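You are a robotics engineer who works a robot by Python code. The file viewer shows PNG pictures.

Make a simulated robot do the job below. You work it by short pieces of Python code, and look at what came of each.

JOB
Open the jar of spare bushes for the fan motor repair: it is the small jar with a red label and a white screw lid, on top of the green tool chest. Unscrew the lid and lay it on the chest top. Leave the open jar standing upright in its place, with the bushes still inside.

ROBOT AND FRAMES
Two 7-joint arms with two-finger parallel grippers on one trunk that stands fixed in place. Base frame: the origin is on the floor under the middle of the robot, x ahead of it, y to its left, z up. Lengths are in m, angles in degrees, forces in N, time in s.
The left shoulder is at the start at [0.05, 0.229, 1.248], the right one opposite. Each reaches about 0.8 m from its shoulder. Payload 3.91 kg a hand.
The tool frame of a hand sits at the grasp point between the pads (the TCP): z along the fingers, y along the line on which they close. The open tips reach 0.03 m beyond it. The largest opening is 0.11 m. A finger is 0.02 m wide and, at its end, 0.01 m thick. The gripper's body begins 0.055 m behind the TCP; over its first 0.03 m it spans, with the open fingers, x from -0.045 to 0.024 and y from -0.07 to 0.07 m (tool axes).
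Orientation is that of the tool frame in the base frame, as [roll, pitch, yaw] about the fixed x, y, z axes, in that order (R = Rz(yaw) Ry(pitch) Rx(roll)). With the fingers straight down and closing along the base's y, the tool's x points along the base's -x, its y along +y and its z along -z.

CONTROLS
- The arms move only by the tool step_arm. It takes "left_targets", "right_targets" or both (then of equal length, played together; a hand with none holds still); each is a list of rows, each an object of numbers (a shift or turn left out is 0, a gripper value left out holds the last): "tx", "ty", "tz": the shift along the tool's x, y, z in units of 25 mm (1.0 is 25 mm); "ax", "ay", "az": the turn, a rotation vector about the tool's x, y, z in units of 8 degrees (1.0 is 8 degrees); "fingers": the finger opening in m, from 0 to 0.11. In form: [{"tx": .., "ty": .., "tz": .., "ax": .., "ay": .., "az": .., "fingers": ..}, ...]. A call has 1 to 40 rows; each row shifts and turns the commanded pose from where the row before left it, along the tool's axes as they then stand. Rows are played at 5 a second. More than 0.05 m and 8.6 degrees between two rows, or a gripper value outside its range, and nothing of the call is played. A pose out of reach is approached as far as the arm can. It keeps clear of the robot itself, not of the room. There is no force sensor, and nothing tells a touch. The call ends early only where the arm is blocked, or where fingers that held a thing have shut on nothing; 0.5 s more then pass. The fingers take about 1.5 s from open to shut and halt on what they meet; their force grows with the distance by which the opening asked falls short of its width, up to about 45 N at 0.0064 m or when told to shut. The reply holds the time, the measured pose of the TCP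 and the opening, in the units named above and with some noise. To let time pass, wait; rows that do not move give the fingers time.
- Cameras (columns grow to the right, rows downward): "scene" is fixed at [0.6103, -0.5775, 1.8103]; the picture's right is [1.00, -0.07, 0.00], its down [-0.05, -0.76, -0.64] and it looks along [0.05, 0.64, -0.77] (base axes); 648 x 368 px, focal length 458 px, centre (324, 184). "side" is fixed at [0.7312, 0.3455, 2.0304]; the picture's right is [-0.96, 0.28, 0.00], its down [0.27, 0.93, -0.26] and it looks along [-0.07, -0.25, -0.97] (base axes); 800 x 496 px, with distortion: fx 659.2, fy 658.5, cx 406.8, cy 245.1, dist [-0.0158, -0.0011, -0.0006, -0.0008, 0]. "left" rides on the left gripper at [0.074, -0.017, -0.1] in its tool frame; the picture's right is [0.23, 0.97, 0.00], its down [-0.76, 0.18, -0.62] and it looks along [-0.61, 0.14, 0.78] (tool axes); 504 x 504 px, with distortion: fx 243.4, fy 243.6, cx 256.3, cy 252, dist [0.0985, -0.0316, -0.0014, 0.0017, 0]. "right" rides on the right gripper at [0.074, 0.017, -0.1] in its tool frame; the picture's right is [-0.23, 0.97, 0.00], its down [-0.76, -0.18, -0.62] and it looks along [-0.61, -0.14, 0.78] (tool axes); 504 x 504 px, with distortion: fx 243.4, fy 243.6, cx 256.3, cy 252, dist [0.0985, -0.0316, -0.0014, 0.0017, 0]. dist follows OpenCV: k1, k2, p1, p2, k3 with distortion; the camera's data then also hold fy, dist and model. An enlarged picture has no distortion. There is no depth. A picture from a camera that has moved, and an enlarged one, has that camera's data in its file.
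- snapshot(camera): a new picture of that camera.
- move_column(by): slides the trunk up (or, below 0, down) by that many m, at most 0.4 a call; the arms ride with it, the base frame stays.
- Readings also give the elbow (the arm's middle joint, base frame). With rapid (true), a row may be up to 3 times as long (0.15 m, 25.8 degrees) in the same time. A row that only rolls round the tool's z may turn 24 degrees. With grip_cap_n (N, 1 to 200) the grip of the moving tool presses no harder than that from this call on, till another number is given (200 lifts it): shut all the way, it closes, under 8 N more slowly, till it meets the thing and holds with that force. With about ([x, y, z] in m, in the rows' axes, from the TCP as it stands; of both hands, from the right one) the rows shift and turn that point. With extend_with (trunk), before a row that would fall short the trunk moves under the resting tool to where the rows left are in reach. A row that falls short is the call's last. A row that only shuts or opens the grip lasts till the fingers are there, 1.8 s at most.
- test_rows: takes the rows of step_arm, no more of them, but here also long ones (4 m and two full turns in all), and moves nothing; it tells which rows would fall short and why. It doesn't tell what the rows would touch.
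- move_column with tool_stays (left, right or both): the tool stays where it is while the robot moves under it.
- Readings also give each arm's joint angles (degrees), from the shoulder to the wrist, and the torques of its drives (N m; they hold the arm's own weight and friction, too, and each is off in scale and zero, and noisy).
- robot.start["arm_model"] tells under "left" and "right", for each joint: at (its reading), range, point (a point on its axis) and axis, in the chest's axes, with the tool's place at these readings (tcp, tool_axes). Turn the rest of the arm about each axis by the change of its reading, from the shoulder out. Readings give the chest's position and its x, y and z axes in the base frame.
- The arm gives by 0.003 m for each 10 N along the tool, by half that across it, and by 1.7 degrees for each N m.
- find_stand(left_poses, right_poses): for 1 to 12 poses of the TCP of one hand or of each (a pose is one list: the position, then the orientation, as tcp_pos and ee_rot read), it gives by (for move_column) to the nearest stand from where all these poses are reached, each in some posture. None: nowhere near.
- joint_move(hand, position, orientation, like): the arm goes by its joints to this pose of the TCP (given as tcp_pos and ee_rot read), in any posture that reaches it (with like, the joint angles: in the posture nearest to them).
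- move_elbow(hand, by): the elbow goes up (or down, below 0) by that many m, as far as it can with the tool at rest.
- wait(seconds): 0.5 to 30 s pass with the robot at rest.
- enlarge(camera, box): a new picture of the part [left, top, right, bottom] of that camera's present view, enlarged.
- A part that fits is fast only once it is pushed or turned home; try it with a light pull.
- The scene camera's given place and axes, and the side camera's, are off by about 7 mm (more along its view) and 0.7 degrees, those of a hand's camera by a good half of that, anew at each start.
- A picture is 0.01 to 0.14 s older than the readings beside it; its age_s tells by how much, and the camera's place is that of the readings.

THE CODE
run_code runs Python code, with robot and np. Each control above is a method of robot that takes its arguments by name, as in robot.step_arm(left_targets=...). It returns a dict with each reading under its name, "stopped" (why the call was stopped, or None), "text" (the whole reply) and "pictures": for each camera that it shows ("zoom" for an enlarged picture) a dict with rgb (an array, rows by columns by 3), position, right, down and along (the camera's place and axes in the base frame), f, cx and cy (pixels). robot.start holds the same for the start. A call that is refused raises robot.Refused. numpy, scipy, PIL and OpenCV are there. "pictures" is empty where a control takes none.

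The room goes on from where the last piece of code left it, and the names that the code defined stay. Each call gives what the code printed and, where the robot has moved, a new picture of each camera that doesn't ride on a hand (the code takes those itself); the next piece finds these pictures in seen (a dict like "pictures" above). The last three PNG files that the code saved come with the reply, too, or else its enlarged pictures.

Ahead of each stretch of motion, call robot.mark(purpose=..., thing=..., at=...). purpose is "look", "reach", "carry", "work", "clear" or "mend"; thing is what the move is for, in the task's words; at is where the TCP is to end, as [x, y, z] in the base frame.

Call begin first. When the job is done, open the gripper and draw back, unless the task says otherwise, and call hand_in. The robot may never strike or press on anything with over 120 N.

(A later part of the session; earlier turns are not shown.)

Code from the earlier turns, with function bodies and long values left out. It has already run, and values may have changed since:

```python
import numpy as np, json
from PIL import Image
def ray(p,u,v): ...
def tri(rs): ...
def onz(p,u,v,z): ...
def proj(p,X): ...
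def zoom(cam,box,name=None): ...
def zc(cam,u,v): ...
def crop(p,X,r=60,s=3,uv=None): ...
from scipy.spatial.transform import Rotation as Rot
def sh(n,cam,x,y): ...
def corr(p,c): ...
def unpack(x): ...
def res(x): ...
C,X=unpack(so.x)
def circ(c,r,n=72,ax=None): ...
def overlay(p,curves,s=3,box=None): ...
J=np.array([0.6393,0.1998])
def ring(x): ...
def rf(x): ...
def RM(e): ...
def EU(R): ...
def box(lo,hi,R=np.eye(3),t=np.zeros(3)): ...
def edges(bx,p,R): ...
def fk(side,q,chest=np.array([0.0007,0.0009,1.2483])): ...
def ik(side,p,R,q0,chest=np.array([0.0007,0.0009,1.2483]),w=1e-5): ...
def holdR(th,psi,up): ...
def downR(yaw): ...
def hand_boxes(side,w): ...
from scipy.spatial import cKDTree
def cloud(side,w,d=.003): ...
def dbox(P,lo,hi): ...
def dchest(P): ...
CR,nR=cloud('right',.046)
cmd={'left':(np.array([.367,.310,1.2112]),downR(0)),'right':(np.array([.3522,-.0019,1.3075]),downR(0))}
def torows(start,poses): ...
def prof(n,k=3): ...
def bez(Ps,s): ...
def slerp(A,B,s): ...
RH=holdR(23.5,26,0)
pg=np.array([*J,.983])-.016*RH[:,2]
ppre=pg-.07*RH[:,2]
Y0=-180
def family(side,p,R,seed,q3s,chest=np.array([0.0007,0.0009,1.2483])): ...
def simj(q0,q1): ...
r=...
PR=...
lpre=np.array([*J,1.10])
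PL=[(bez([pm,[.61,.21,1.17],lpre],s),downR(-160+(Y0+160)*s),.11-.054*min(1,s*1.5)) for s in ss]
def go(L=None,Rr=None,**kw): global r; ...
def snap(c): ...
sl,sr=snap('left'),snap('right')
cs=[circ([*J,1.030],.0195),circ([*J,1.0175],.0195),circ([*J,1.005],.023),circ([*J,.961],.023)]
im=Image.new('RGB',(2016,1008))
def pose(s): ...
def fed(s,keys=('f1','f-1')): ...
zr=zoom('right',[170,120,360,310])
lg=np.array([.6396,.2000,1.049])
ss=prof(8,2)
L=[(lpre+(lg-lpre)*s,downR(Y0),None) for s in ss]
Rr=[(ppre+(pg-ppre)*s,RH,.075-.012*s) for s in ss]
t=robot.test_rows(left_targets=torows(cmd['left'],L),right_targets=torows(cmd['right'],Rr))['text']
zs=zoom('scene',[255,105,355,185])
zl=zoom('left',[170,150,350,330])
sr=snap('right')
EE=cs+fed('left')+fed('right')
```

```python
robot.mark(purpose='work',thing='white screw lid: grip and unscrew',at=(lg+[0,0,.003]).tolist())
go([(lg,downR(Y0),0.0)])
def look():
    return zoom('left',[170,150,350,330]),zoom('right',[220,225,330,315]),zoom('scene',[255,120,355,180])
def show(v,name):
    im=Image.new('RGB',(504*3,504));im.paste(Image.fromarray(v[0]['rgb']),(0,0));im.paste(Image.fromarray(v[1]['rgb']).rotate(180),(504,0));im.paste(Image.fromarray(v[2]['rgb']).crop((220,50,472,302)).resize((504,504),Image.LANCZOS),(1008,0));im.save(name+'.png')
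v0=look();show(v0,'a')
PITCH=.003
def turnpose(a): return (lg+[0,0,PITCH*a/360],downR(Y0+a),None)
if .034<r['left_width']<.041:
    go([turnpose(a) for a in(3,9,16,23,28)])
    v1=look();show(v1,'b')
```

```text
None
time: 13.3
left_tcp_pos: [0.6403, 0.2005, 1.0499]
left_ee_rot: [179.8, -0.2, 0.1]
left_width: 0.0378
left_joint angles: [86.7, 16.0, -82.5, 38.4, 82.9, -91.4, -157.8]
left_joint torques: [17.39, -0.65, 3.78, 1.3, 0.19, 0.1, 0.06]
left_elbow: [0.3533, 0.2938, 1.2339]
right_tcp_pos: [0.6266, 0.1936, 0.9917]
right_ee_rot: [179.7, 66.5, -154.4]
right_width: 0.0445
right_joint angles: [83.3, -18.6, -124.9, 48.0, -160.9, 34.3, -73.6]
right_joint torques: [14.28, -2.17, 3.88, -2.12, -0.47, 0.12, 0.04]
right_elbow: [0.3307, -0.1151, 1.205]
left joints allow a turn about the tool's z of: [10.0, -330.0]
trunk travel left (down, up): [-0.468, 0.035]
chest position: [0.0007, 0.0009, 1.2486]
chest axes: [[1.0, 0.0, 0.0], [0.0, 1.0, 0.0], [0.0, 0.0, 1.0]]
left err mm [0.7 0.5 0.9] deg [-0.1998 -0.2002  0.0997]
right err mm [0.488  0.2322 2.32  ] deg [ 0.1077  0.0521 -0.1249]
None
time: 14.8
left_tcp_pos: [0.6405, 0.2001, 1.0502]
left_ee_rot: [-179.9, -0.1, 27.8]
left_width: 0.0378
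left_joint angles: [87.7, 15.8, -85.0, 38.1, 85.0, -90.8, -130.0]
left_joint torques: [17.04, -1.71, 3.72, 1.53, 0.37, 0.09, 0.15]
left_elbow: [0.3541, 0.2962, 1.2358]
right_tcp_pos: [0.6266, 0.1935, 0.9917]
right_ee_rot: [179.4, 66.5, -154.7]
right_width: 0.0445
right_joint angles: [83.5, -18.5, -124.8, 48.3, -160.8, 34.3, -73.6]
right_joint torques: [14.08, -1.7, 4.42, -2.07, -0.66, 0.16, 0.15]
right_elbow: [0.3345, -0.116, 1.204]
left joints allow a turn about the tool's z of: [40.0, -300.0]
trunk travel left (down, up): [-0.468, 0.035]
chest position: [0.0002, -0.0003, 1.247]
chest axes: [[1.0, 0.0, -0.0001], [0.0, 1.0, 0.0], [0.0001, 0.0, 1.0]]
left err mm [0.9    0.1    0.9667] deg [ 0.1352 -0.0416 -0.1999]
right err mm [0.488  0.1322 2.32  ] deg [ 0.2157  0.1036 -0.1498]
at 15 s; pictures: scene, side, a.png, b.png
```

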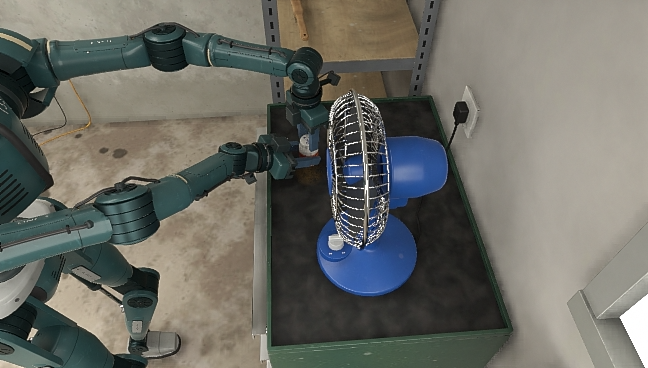

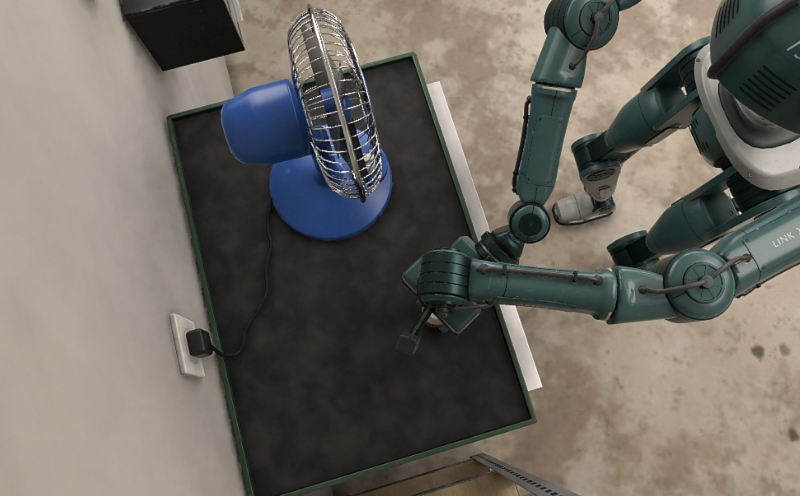

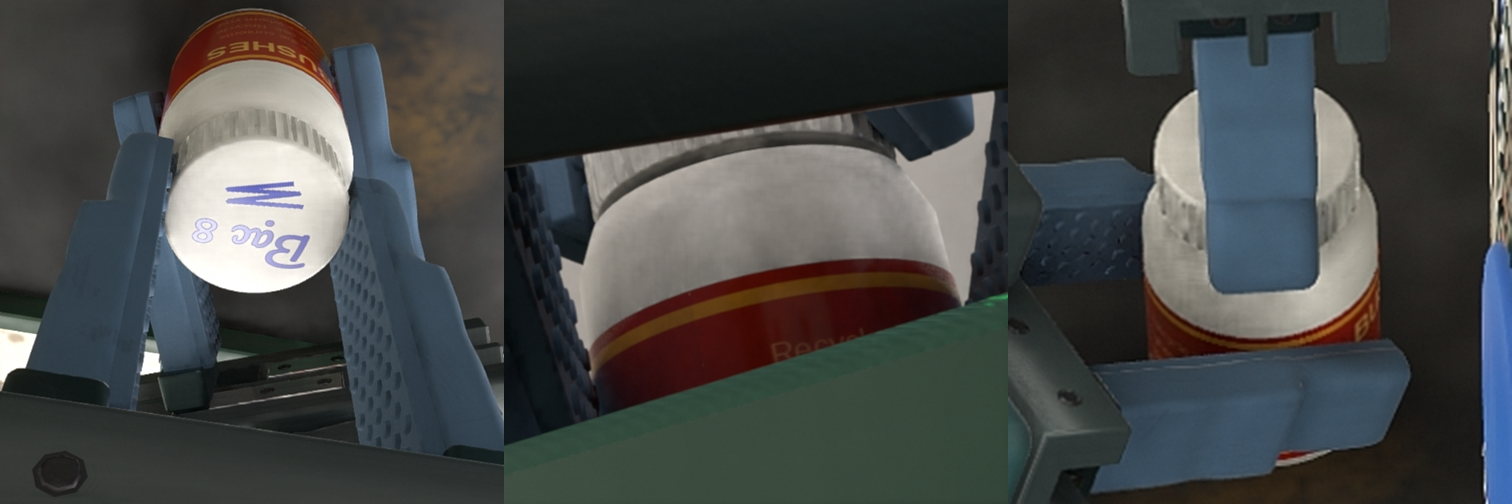

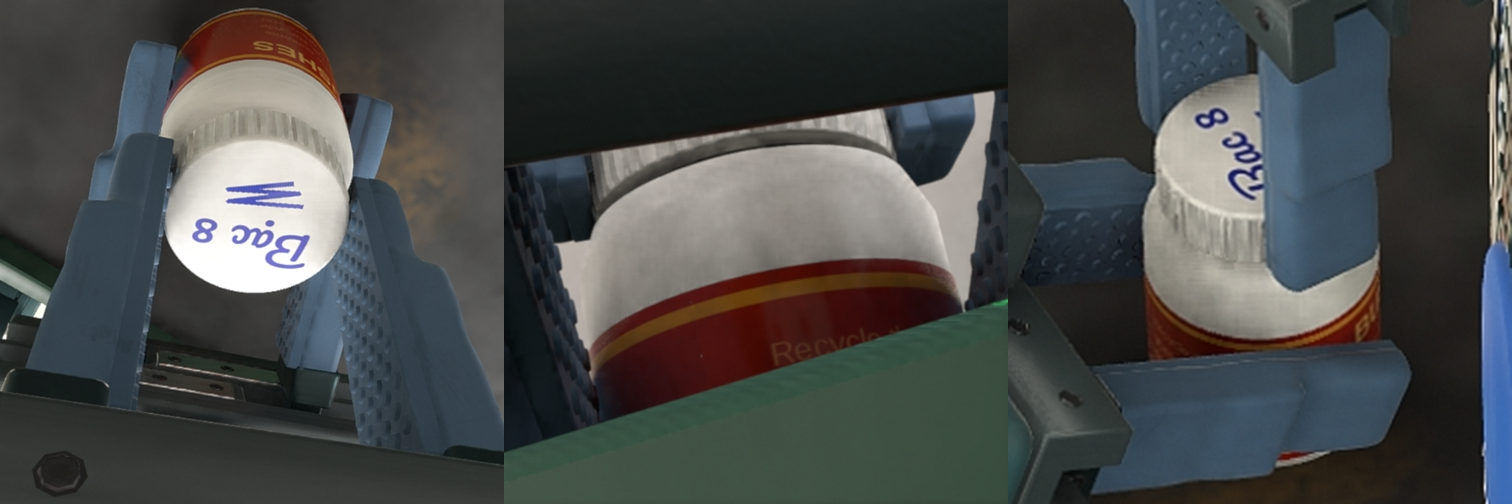

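```python
L=[turnpose(28+(324-28)*s) for s in prof(37,1)]
t=robot.test_rows(left_targets=torows(cmd['left'],L))['text'];print(t)
assert 'every row' in t
robot.mark(purpose='work',thing='white screw lid: unscrew',at=L[-1][0].tolist())
go(L)
v2=look();show(v2,'a')
```

```text
every row is in reach
None
time: 22.5
left_tcp_pos: [0.6391, 0.2003, 1.0533]
left_ee_rot: [-179.8, 0.0, -36.1]
left_width: 0.0378
left_joint angles: [85.2, 15.3, -76.8, 37.8, 77.6, -93.6, 165.5]
left_joint torques: [18.13, -1.42, 3.89, 2.42, 0.22, 0.24, 0.08]
left_elbow: [0.3526, 0.2933, 1.2278]
right_tcp_pos: [0.6267, 0.1932, 0.9917]
right_ee_rot: [179.4, 66.5, -154.5]
right_width: 0.0445
right_joint angles: [83.2, -18.5, -124.8, 48.1, -161.2, 34.3, -73.4]
right_joint torques: [12.92, -2.2, 3.34, -1.61, -0.22, -0.1, 0.04]
right_elbow: [0.3358, -0.1151, 1.2033]
left joints allow a turn about the tool's z of: [330.0, 0.0]
trunk travel left (down, up): [-0.468, 0.035]
chest position: [0.0001, 0.0009, 1.2494]
chest axes: [[1.0, 0.0, 0.0001], [0.0, 1.0, 0.0], [-0.0001, 0.0, 1.0]]
left err mm [-0.5  0.3  1.6] deg [ 0.1617 -0.1177 -0.1   ]
right err mm [ 0.588  -0.1678  2.32  ] deg [0.2155 0.1039 0.0502]
at 22 s; pictures: scene, side, a.png
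```

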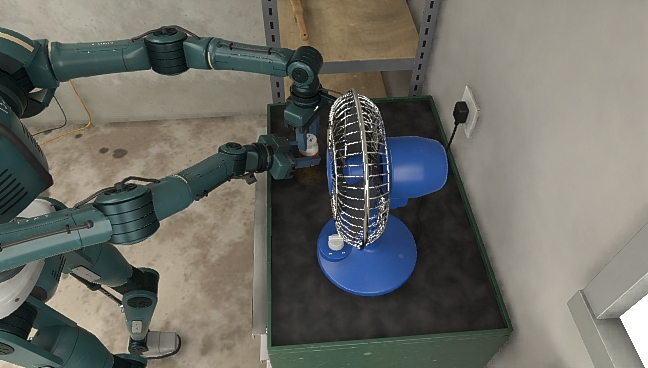

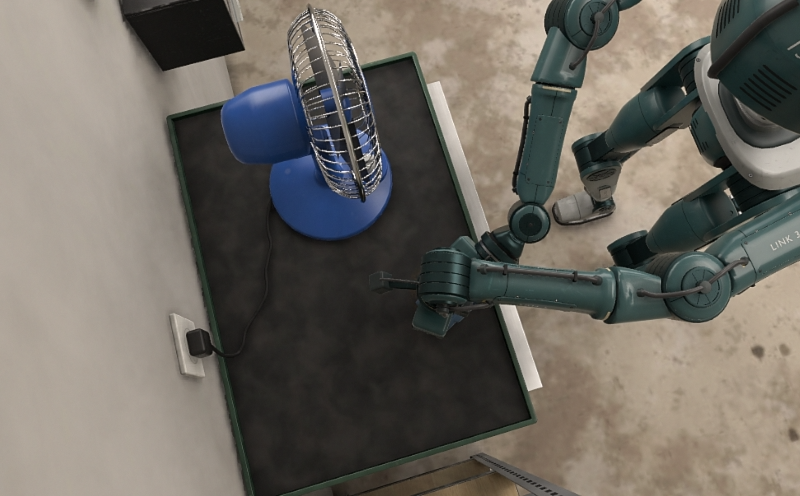

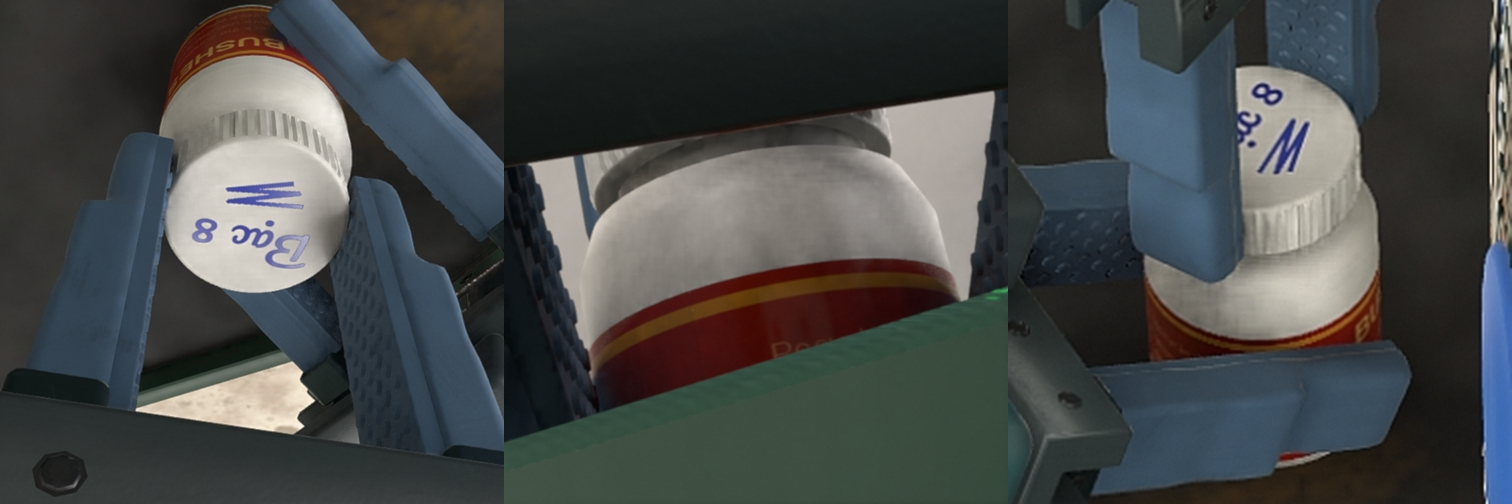

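```python
p0,R0=cmd['left']
robot.mark(purpose='work',thing='white screw lid: lift off the thread',at=(p0+[0,0,.004]).tolist())
go([(p0+[0,0,.002],R0,None),(p0+[0,0,.004],R0,None)])
v3=look();show(v3,'a')
```

```text
None
time: 23.1
left_tcp_pos: [0.6392, 0.1995, 1.0541]
left_ee_rot: [-179.7, 0.0, -36.1]
left_width: 0.0378
left_joint angles: [85.3, 15.4, -76.8, 38.0, 77.5, -93.7, 165.6]
left_joint torques: [21.46, -2.08, 4.96, 2.69, 0.5, -0.11, 0.09]
left_elbow: [0.3532, 0.2919, 1.2281]
right_tcp_pos: [0.6263, 0.193, 0.9926]
right_ee_rot: [179.4, 66.7, -154.5]
right_width: 0.0445
right_joint angles: [83.4, -18.4, -124.7, 48.3, -161.3, 34.5, -73.2]
right_joint torques: [11.44, -1.59, 2.73, -0.93, -0.04, -0.16, 0.07]
right_elbow: [0.336, -0.116, 1.2044]
left joints allow a turn about the tool's z of: [330.0, 0.0]
trunk travel left (down, up): [-0.468, 0.035]
chest position: [0.0002, 0.0008, 1.2494]
chest axes: [[1.0, 0.0, 0.0], [0.0, 1.0, 0.0001], [0.0, -0.0001, 1.0]]
left err mm [-0.4 -0.5 -1.6] deg [ 0.2426 -0.1765 -0.1   ]
right err mm [ 0.188  -0.3678  3.22  ] deg [ 0.3015 -0.0766  0.0507]
at 23 s; pictures: scene, side, a.png
```

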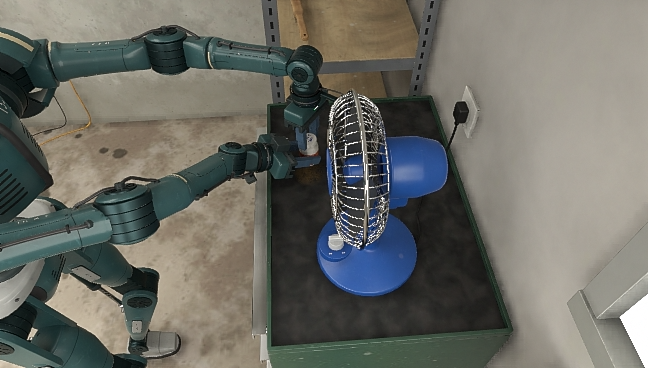

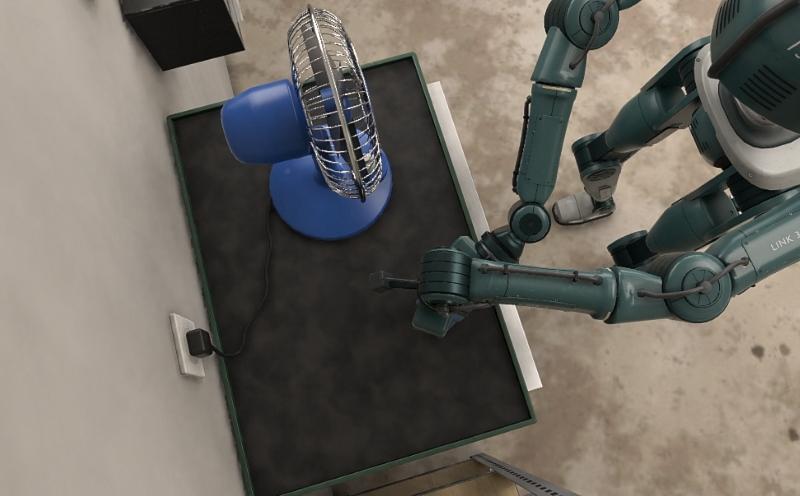

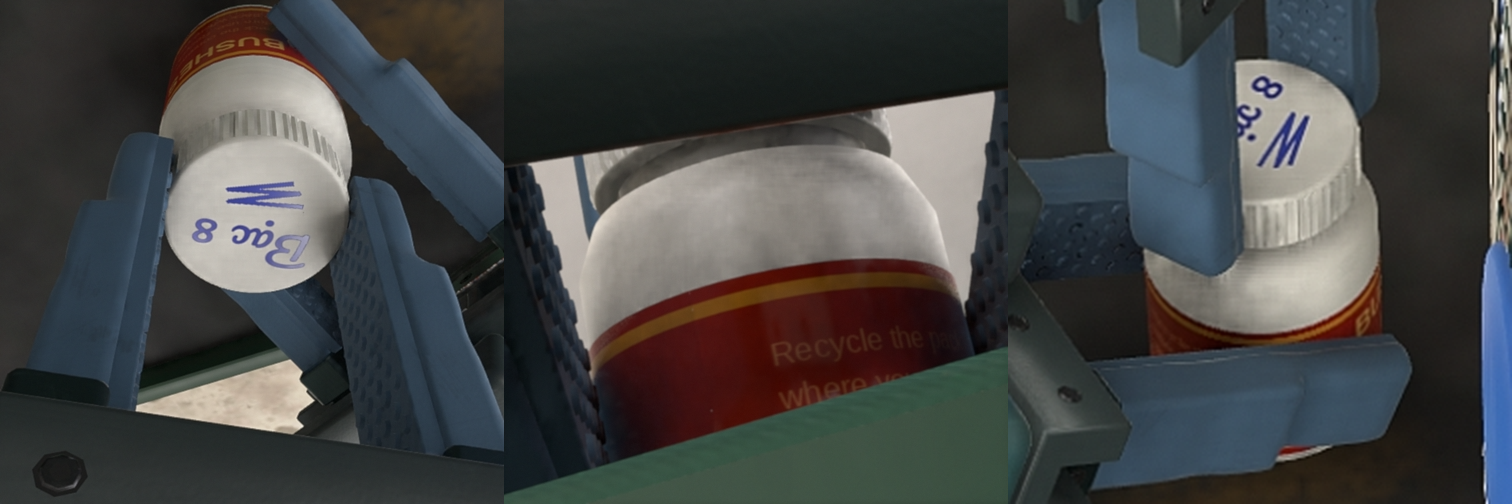

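```python
lg2=lg+[0,0,.0034];PITCH=.0038
robot.mark(purpose='work',thing='white screw lid: grip anew to unscrew further',at=lg2.tolist())
L=[(lg2,downR(Y0+324),None),(lg2,downR(Y0+324),.052)]+[(lg2,downR(Y0+324*(1-s)),None) for s in prof(15,1)]+[(lg2,downR(Y0),0.0)]
_t=torows
def torows(start,poses): return [{k:(v if (abs(v)>1e-7 or k=='fingers') else 0.0) for k,v in x.items()} for x in _t(start,poses)]
t=robot.test_rows(left_targets=torows(cmd['left'],L))['text'];print(t)
assert 'every row' in t
go(L)
v4=look();show(v4,'a')
```

```text
every row is in reach
None
time: 27.8
left_tcp_pos: [0.6387, 0.1997, 1.0541]
left_ee_rot: [-179.8, -0.1, -0.1]
left_width: 0.0376
left_joint angles: [88.1, 15.8, -85.6, 38.2, 85.6, -91.0, -157.8]
left_joint torques: [17.8, -0.82, 3.31, 1.23, 0.25, -0.05, 0.06]
left_elbow: [0.3561, 0.2967, 1.2405]
right_tcp_pos: [0.6258, 0.1927, 0.9913]
right_ee_rot: [179.7, 66.7, -154.1]
right_width: 0.0445
right_joint angles: [83.3, -18.6, -124.9, 48.1, -160.9, 34.3, -73.7]
right_joint torques: [12.99, -1.18, 3.87, -2.27, -0.35, 0.23, 0.17]
right_elbow: [0.3334, -0.1157, 1.2018]
left joints allow a turn about the tool's z of: [10.0, -330.0]
trunk travel left (down, up): [-0.468, 0.035]
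chest position: [-0.0001, 0.0008, 1.249]
chest axes: [[1.0, 0.0, 0.0003], [0.0, 1.0, 0.0001], [-0.0003, -0.0001, 1.0]]
left err mm [-0.9 -0.3  1.7] deg [ 0.1999 -0.1002 -0.0998]
right err mm [-0.312  -0.6678  1.92  ] deg [ 0.1946 -0.1277  0.1753]
at 28 s; pictures: scene, side, a.png
```

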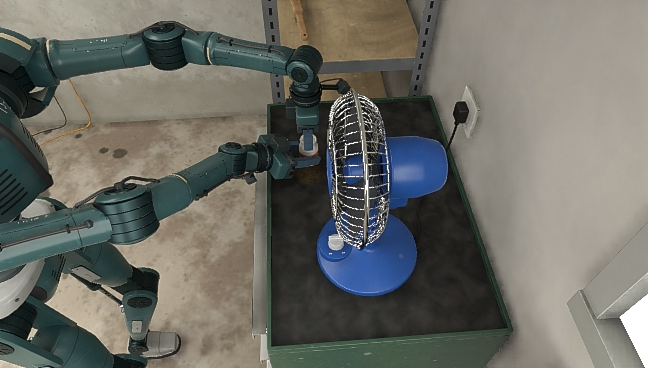

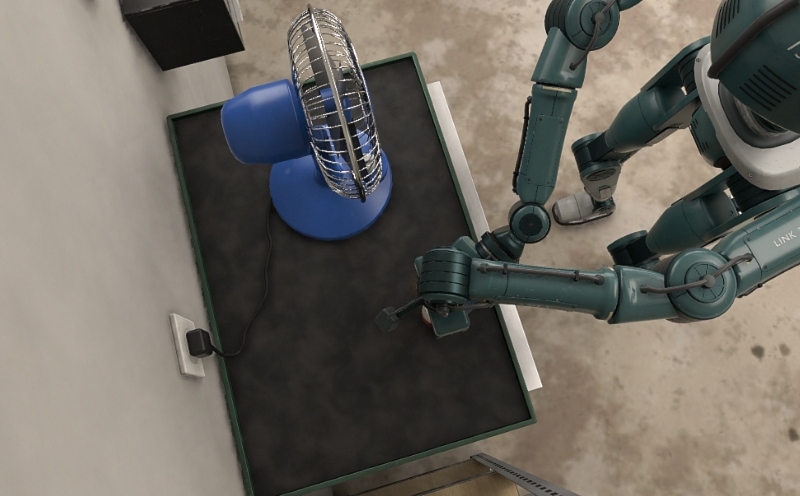

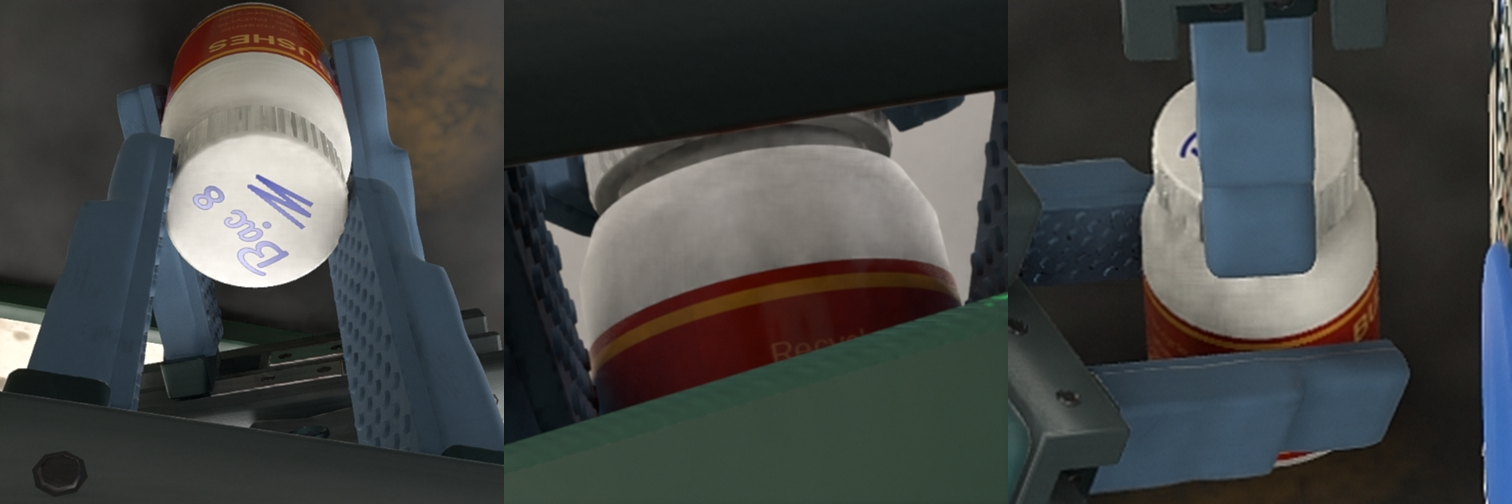

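```python
gap0=r['left_tcp_pos'][2]-r['right_tcp_pos'][2]
def tp2(a): return (lg2+[0,0,PITCH*a/360+.003*min(1,a/60)],downR(Y0+a),None)
robot.mark(purpose='work',thing='white screw lid: unscrew till free',at=tp2(324)[0].tolist())
ang=0
for k in range(3):
    go([tp2(ang+108*(i+1)/13) for i in range(13)]);ang+=108
    ex=r['left_tcp_pos'][2]-r['right_tcp_pos'][2]-gap0-PITCH*ang/360
    print('ANGLE',ang,'rise beyond thread mm',1000*ex)
    if ex>.0017 or r['stopped']:break
v5=look();show(v5,'a')
```

```text
None
time: 30.9
left_tcp_pos: [0.6391, 0.2002, 1.0588]
left_ee_rot: [180.0, -0.1, 107.8]
left_width: 0.0376
left_joint angles: [88.2, 15.7, -84.3, 38.0, 84.6, -91.8, -49.9]
left_joint torques: [17.78, -0.47, 3.38, 0.62, 0.17, 0.0, 0.04]
left_elbow: [0.3563, 0.2961, 1.2379]
right_tcp_pos: [0.6258, 0.1928, 0.9913]
right_ee_rot: [179.7, 66.7, -154.2]
right_width: 0.0445
right_joint angles: [83.3, -18.6, -124.9, 48.0, -160.8, 34.3, -73.6]
right_joint torques: [12.83, -1.24, 3.52, -2.03, -0.15, 0.19, 0.11]
right_elbow: [0.3334, -0.1157, 1.2018]
left joints allow a turn about the tool's z of: [120.0, -220.0]
trunk travel left (down, up): [-0.468, 0.035]
chest position: [-0.0, 0.0008, 1.249]
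chest axes: [[1.0, 0.0, 0.0002], [0.0, 1.0, 0.0001], [-0.0002, -0.0001, 1.0]]
left err mm [-0.5   0.2   2.26] deg [ 0.0952  0.0307 -0.2   ]
right err mm [-0.312  -0.5678  1.92  ] deg [ 0.1945 -0.1279  0.0753]
ANGLE 108 rise beyond thread mm 3.5599999999999263
at 31 s; pictures: scene, side, a.png
```

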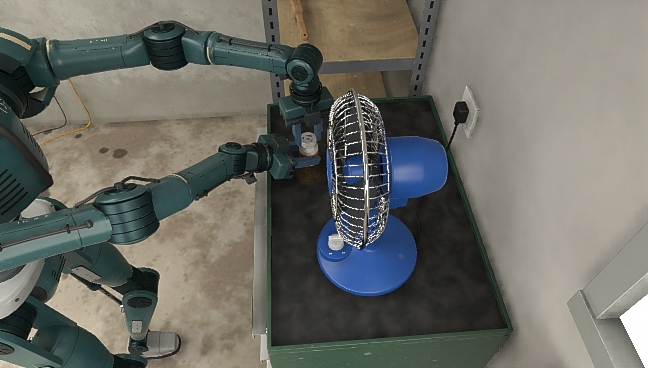

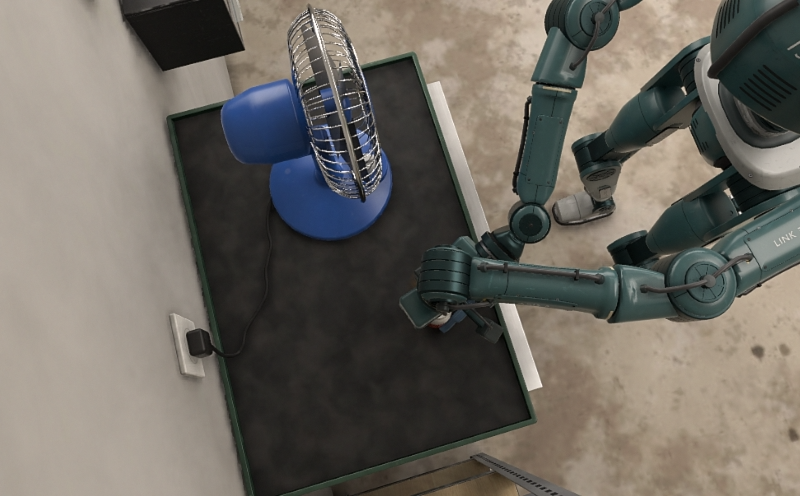

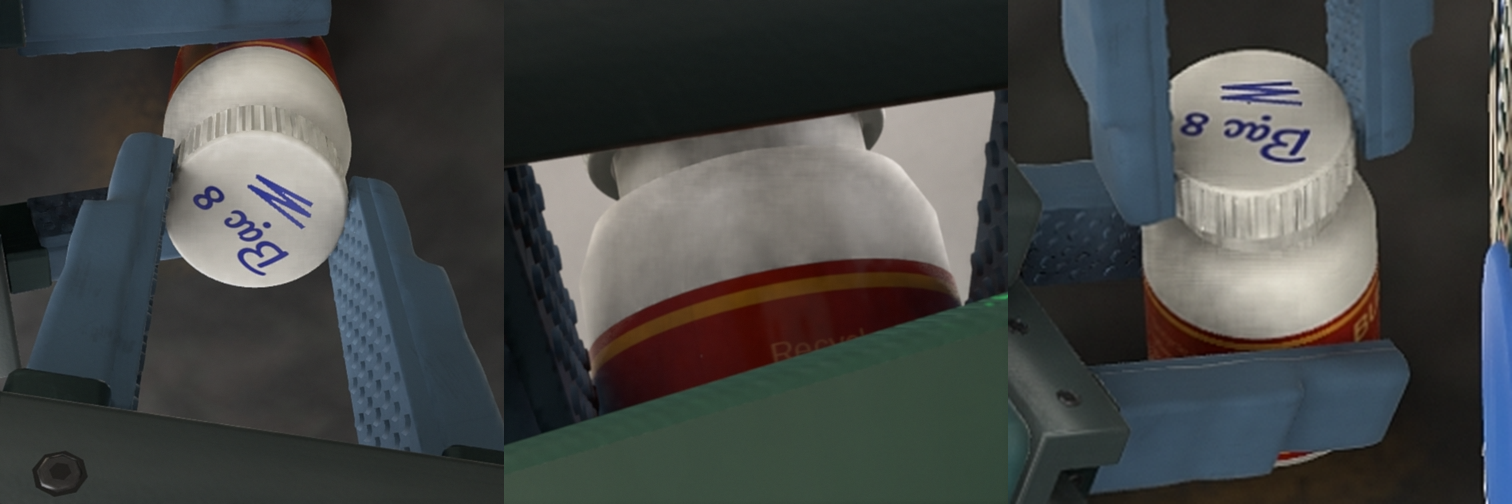

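```python
p0,R0=cmd['left'];pd=np.array([.625,.305,.991])
p1=p0+[0,0,.012]
L=[(p0+[0,0,.004],R0,None),(p1,R0,None)]+[(bez([p1,p1+[0,0,.03],[pd[0],pd[1],1.10],pd+[0,0,.005]],s),R0,None) for s in np.r_[np.linspace(.1,.9,9),.96,1]]+[(pd+[0,0,.002],R0,None),(pd,R0,None)]
B=CR@RH.T+pg;TB=cKDTree(B);A0=cloud('left',.06,.005)[0]
print([round(TB.query(A0@R.T+p)[0].min(),3) for p,R,_ in L])
t=robot.test_rows(left_targets=torows(cmd['left'],L))['text'];print(t)
assert 'every row' in t
robot.mark(purpose='carry',thing='white screw lid, to the chest top',at=pd.tolist())
go(L)
Image.fromarray(zoom('left',[130,100,390,360])['rgb']).resize((1008,1008),Image.LANCZOS).save('a.png')
Image.fromarray(zoom('scene',[255,105,355,175])['rgb']).resize((1296,736),Image.LANCZOS).save('b.png')
Image.fromarray(zoom('side',[386,270,486,350])['rgb']).save('c.png')
```

```text
[np.float64(0.008), np.float64(0.01), np.float64(0.013), np.float64(0.016), np.float64(0.019), np.float64(0.028), np.float64(0.039), np.float64(0.04), np.float64(0.045), np.float64(0.051), np.float64(0.055), np.float64(0.053), np.float64(0.047), np.float64(0.046), np.float64(0.045)]
every row is in reach
None
time: 34.1
left_tcp_pos: [0.6242, 0.3046, 0.993]
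left_ee_rot: [179.8, -0.1, 107.7]
left_width: 0.0376
left_joint angles: [81.5, 28.4, -84.3, 42.9, 83.6, -85.5, -58.0]
left_joint torques: [16.36, -1.11, 3.79, 0.71, 0.15, -0.06, 0.05]
left_elbow: [0.3276, 0.358, 1.2094]
right_tcp_pos: [0.6258, 0.1928, 0.9913]
right_ee_rot: [179.7, 66.6, -154.2]
right_width: 0.0445
right_joint angles: [83.3, -18.6, -124.9, 48.0, -160.8, 34.3, -73.7]
right_joint torques: [12.87, -1.79, 3.87, -2.5, -0.29, 0.09, 0.12]
right_elbow: [0.3334, -0.1157, 1.2018]
left joints allow a turn about the tool's z of: [110.0, -230.0]
trunk travel left (down, up): [-0.468, 0.035]
chest position: [-0.0, 0.0009, 1.2493]
chest axes: [[1.0, 0.0, 0.0003], [0.0, 1.0, 0.0], [-0.0003, 0.0, 1.0]]
left err mm [-0.8 -0.4  2. ] deg [ 0.1565 -0.1597 -0.3002]
right err mm [-0.312  -0.5678  1.92  ] deg [ 0.1511 -0.0378  0.0752]
at 34 s; pictures: scene, side, a.png, b.png, c.png
```

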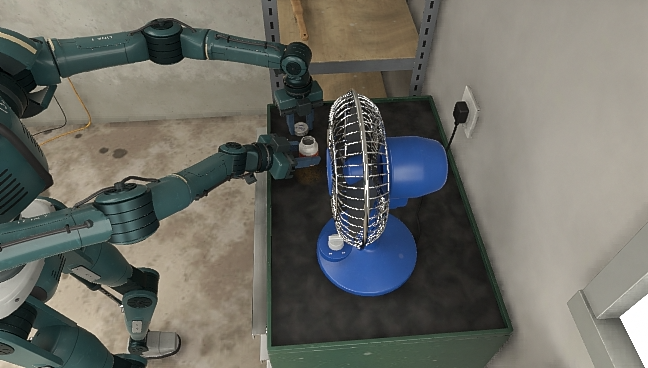

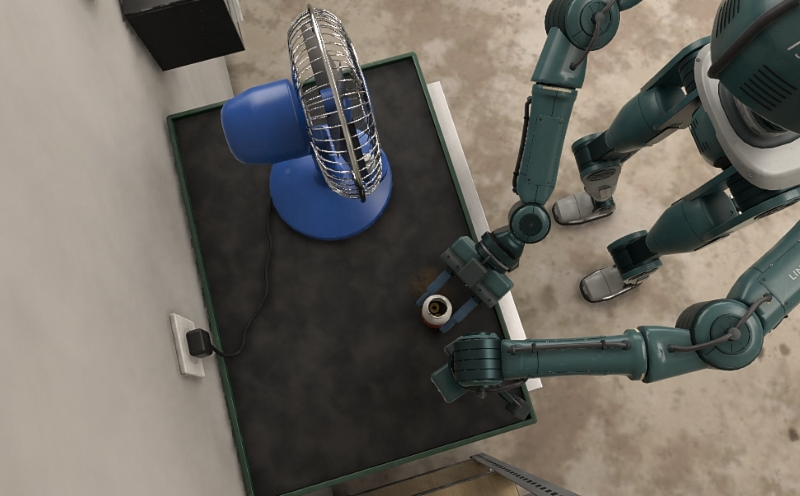

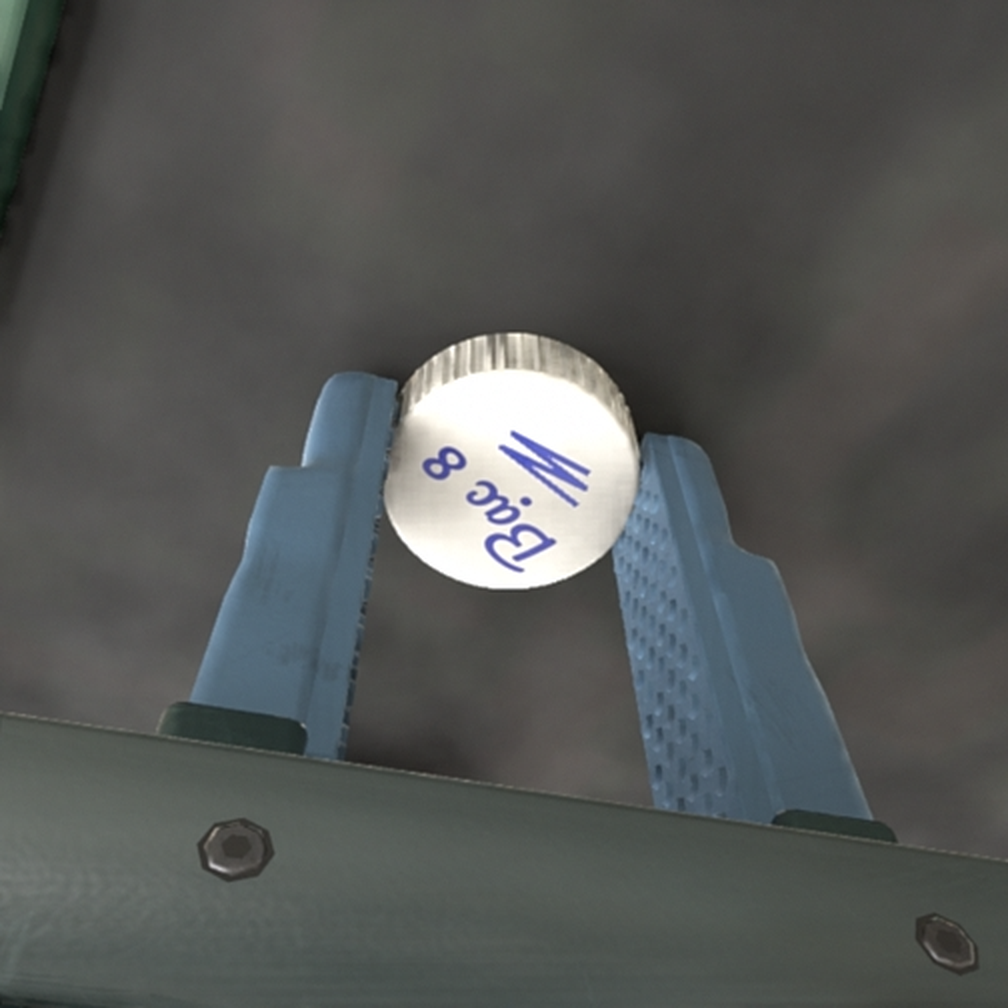

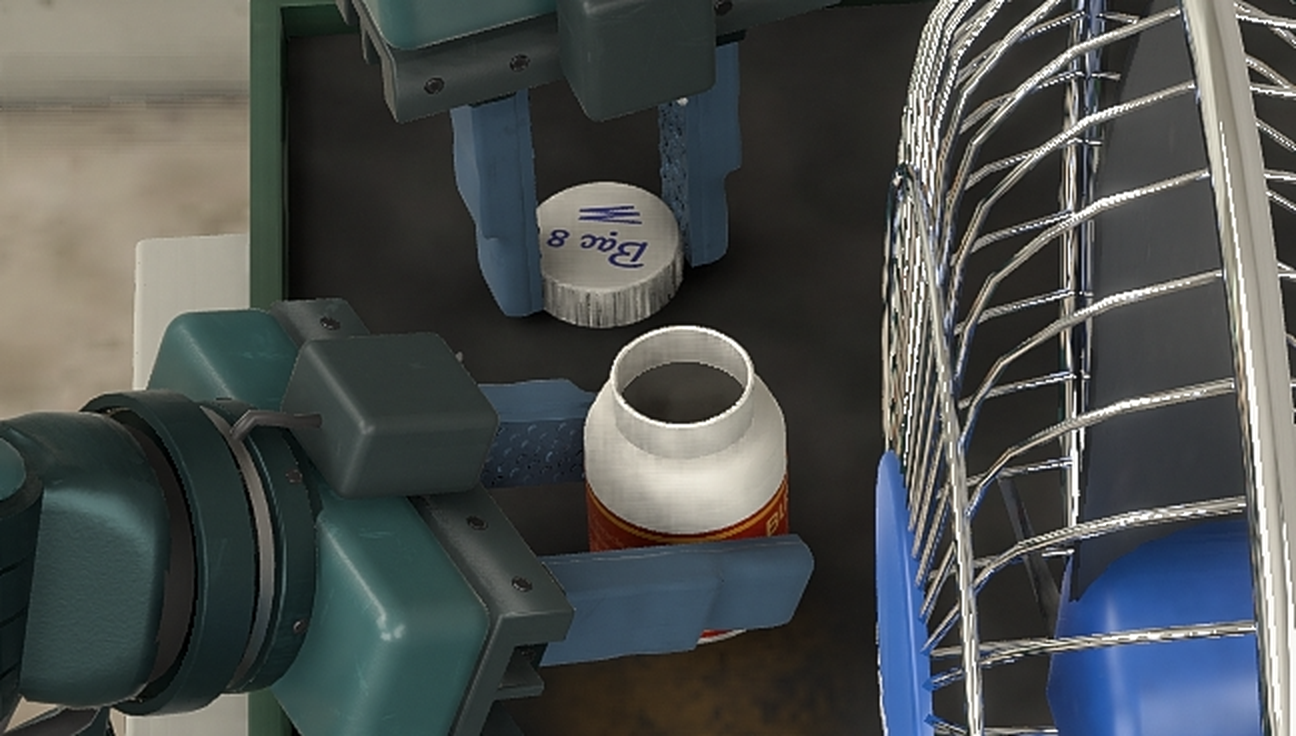

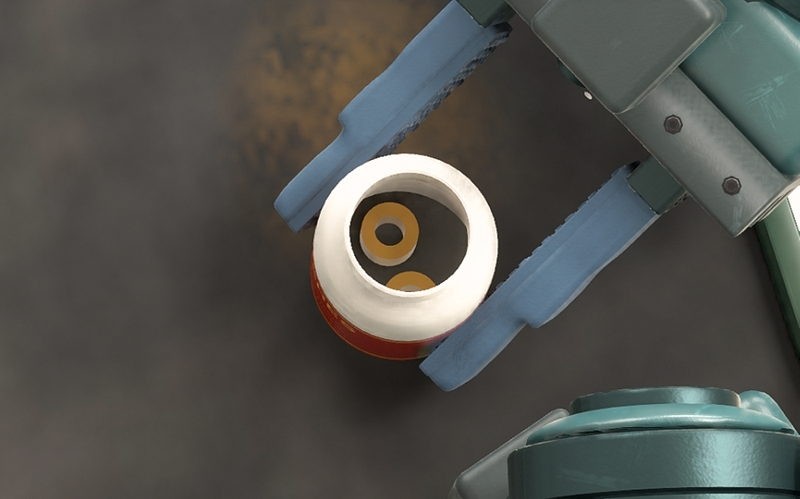

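```python
p0,R0=cmd['left'];pe=p0+[-.05,0,.14];pr=pg-.12*RH[:,2]+[0,0,.01]
ss=prof(9,2)
L=[(p0,R0,.06)]+[(bez([p0,p0+[0,0,.08],pe],s),R0,None) for s in ss]
Rr=[(pg,RH,.072)]+[(bez([pg,pg-.06*RH[:,2],pr],s),RH,None) for s in ss]
t=robot.test_rows(left_targets=torows(cmd['left'],L),right_targets=torows(cmd['right'],Rr))['text'];print(t)
assert 'every row' in t
robot.mark(purpose='clear',thing='open jar and its lid',at=pr.tolist())
go(L,Rr)
fs=zoom('scene',[255,105,355,175]);fd=zoom('side',[386,270,486,350]);fl=snap('left');fr_=snap('right')
overlay(corr(fs,C['scene']),cs[2:],2).save('a.png')
overlay(corr(fd,C['side']),cs[2:],1).save('b.png')
Image.fromarray(np.hstack([fl['rgb'],fr_['rgb'][::-1,::-1]])).resize((1814,907),Image.LANCZOS).save('c.png')
```

```text
every row is in reach
None
time: 37.0
left_tcp_pos: [0.5749, 0.3031, 1.1323]
left_ee_rot: [179.8, -0.1, 108.3]
left_width: 0.0595
left_joint angles: [92.7, 40.0, -80.6, 65.8, 87.1, -100.9, -46.2]
left_joint torques: [14.89, -0.88, 5.05, 0.72, 0.05, -0.02, 0.02]
left_elbow: [0.2998, 0.4145, 1.2659]
right_tcp_pos: [0.528, 0.1467, 1.0478]
right_ee_rot: [179.7, 66.5, -154.3]
right_width: 0.0715
right_joint angles: [96.6, -4.2, -120.7, 90.9, -163.1, 57.7, -66.9]
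right_joint torques: [12.45, 0.31, 5.84, -1.94, -0.66, 0.27, 0.12]
right_elbow: [0.3579, -0.189, 1.2748]
left joints allow a turn about the tool's z of: [120.0, -220.0]
right joints allow a turn about the tool's z of: [240.0, -70.0]
trunk travel left (down, up): [-0.468, 0.035]
chest position: [0.0005, 0.001, 1.2514]
chest axes: [[1.0, 0.0, -0.0001], [0.0, 1.0, 0.0001], [0.0001, -0.0001, 1.0]]
left err mm [-0.1 -1.9  1.3] deg [ 0.1573 -0.1589  0.2998]
right err mm [0.7977 1.5737 0.5701] deg [ 0.1077  0.0522 -0.0249]
at 37 s; pictures: scene, side, a.png, b.png, c.png
```

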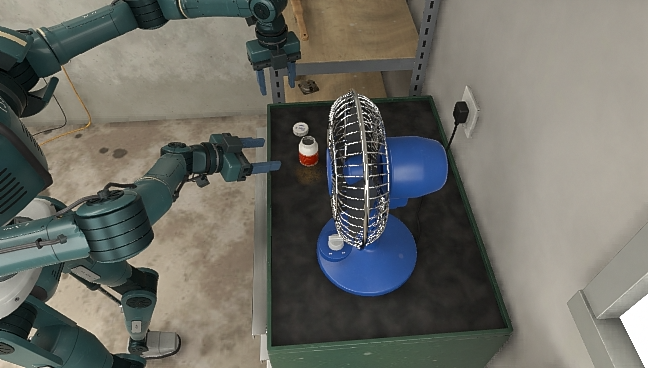

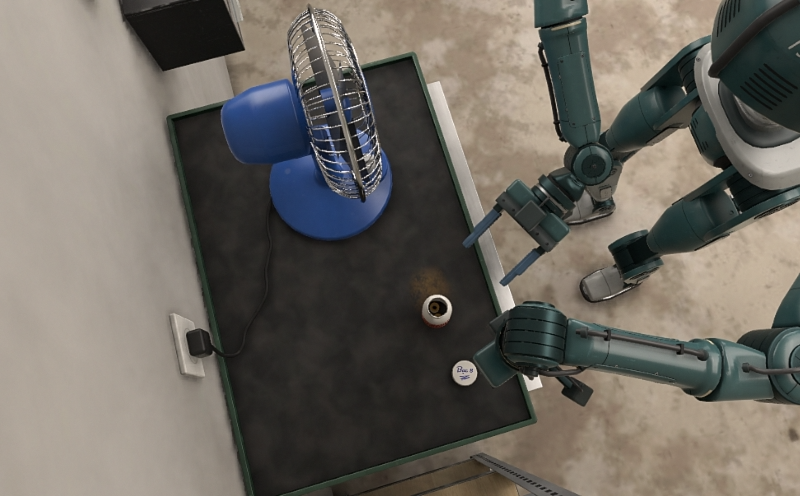

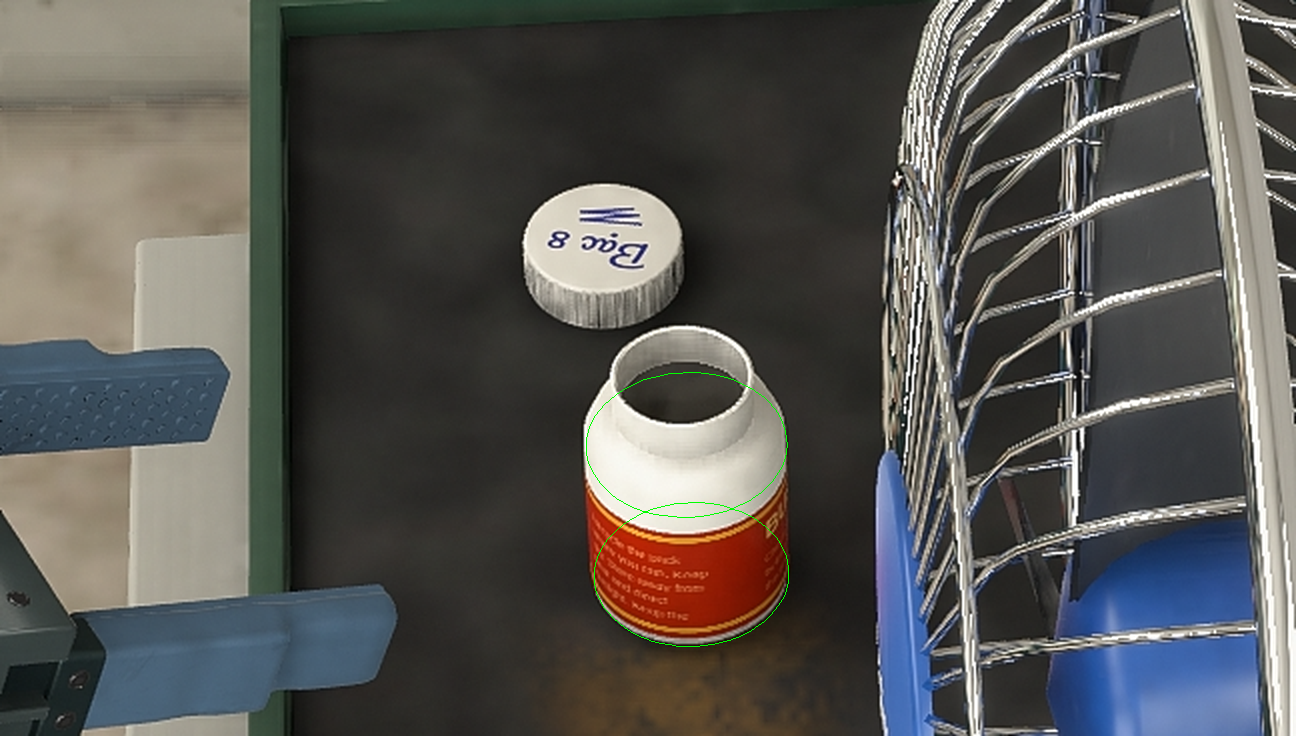

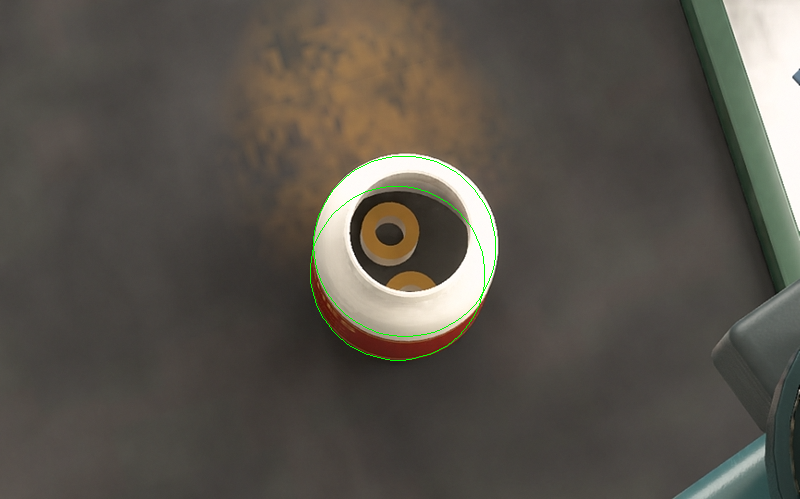

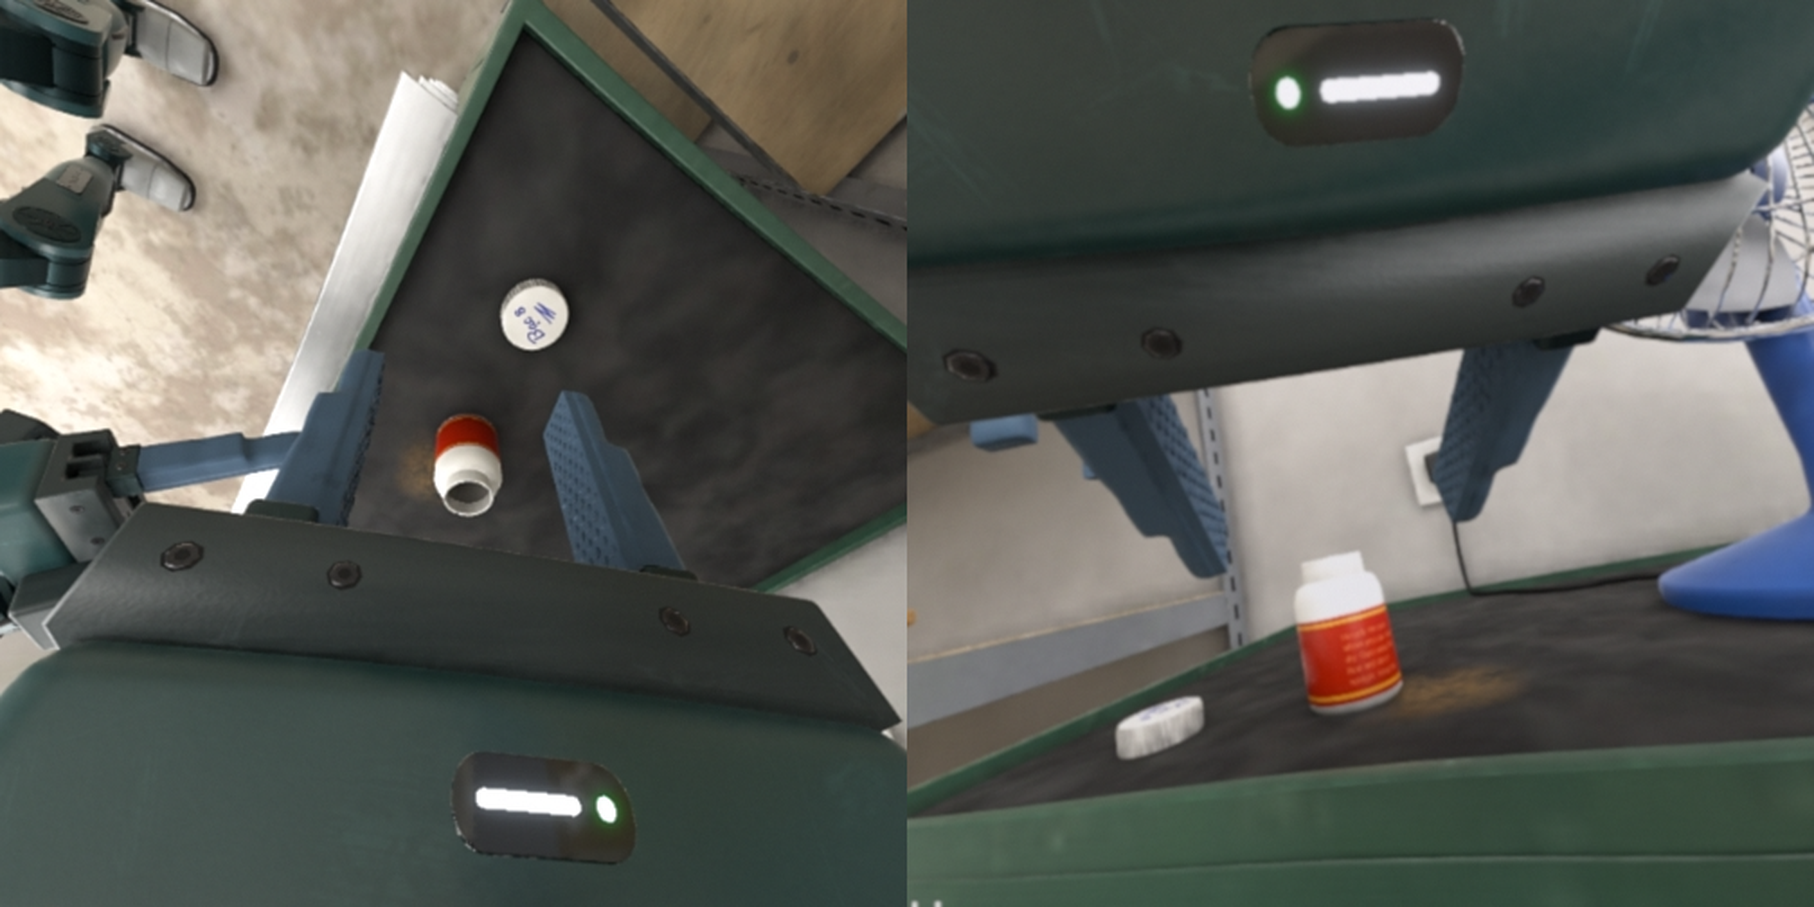

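Request:
hand_in()

```text
Handed in.
```

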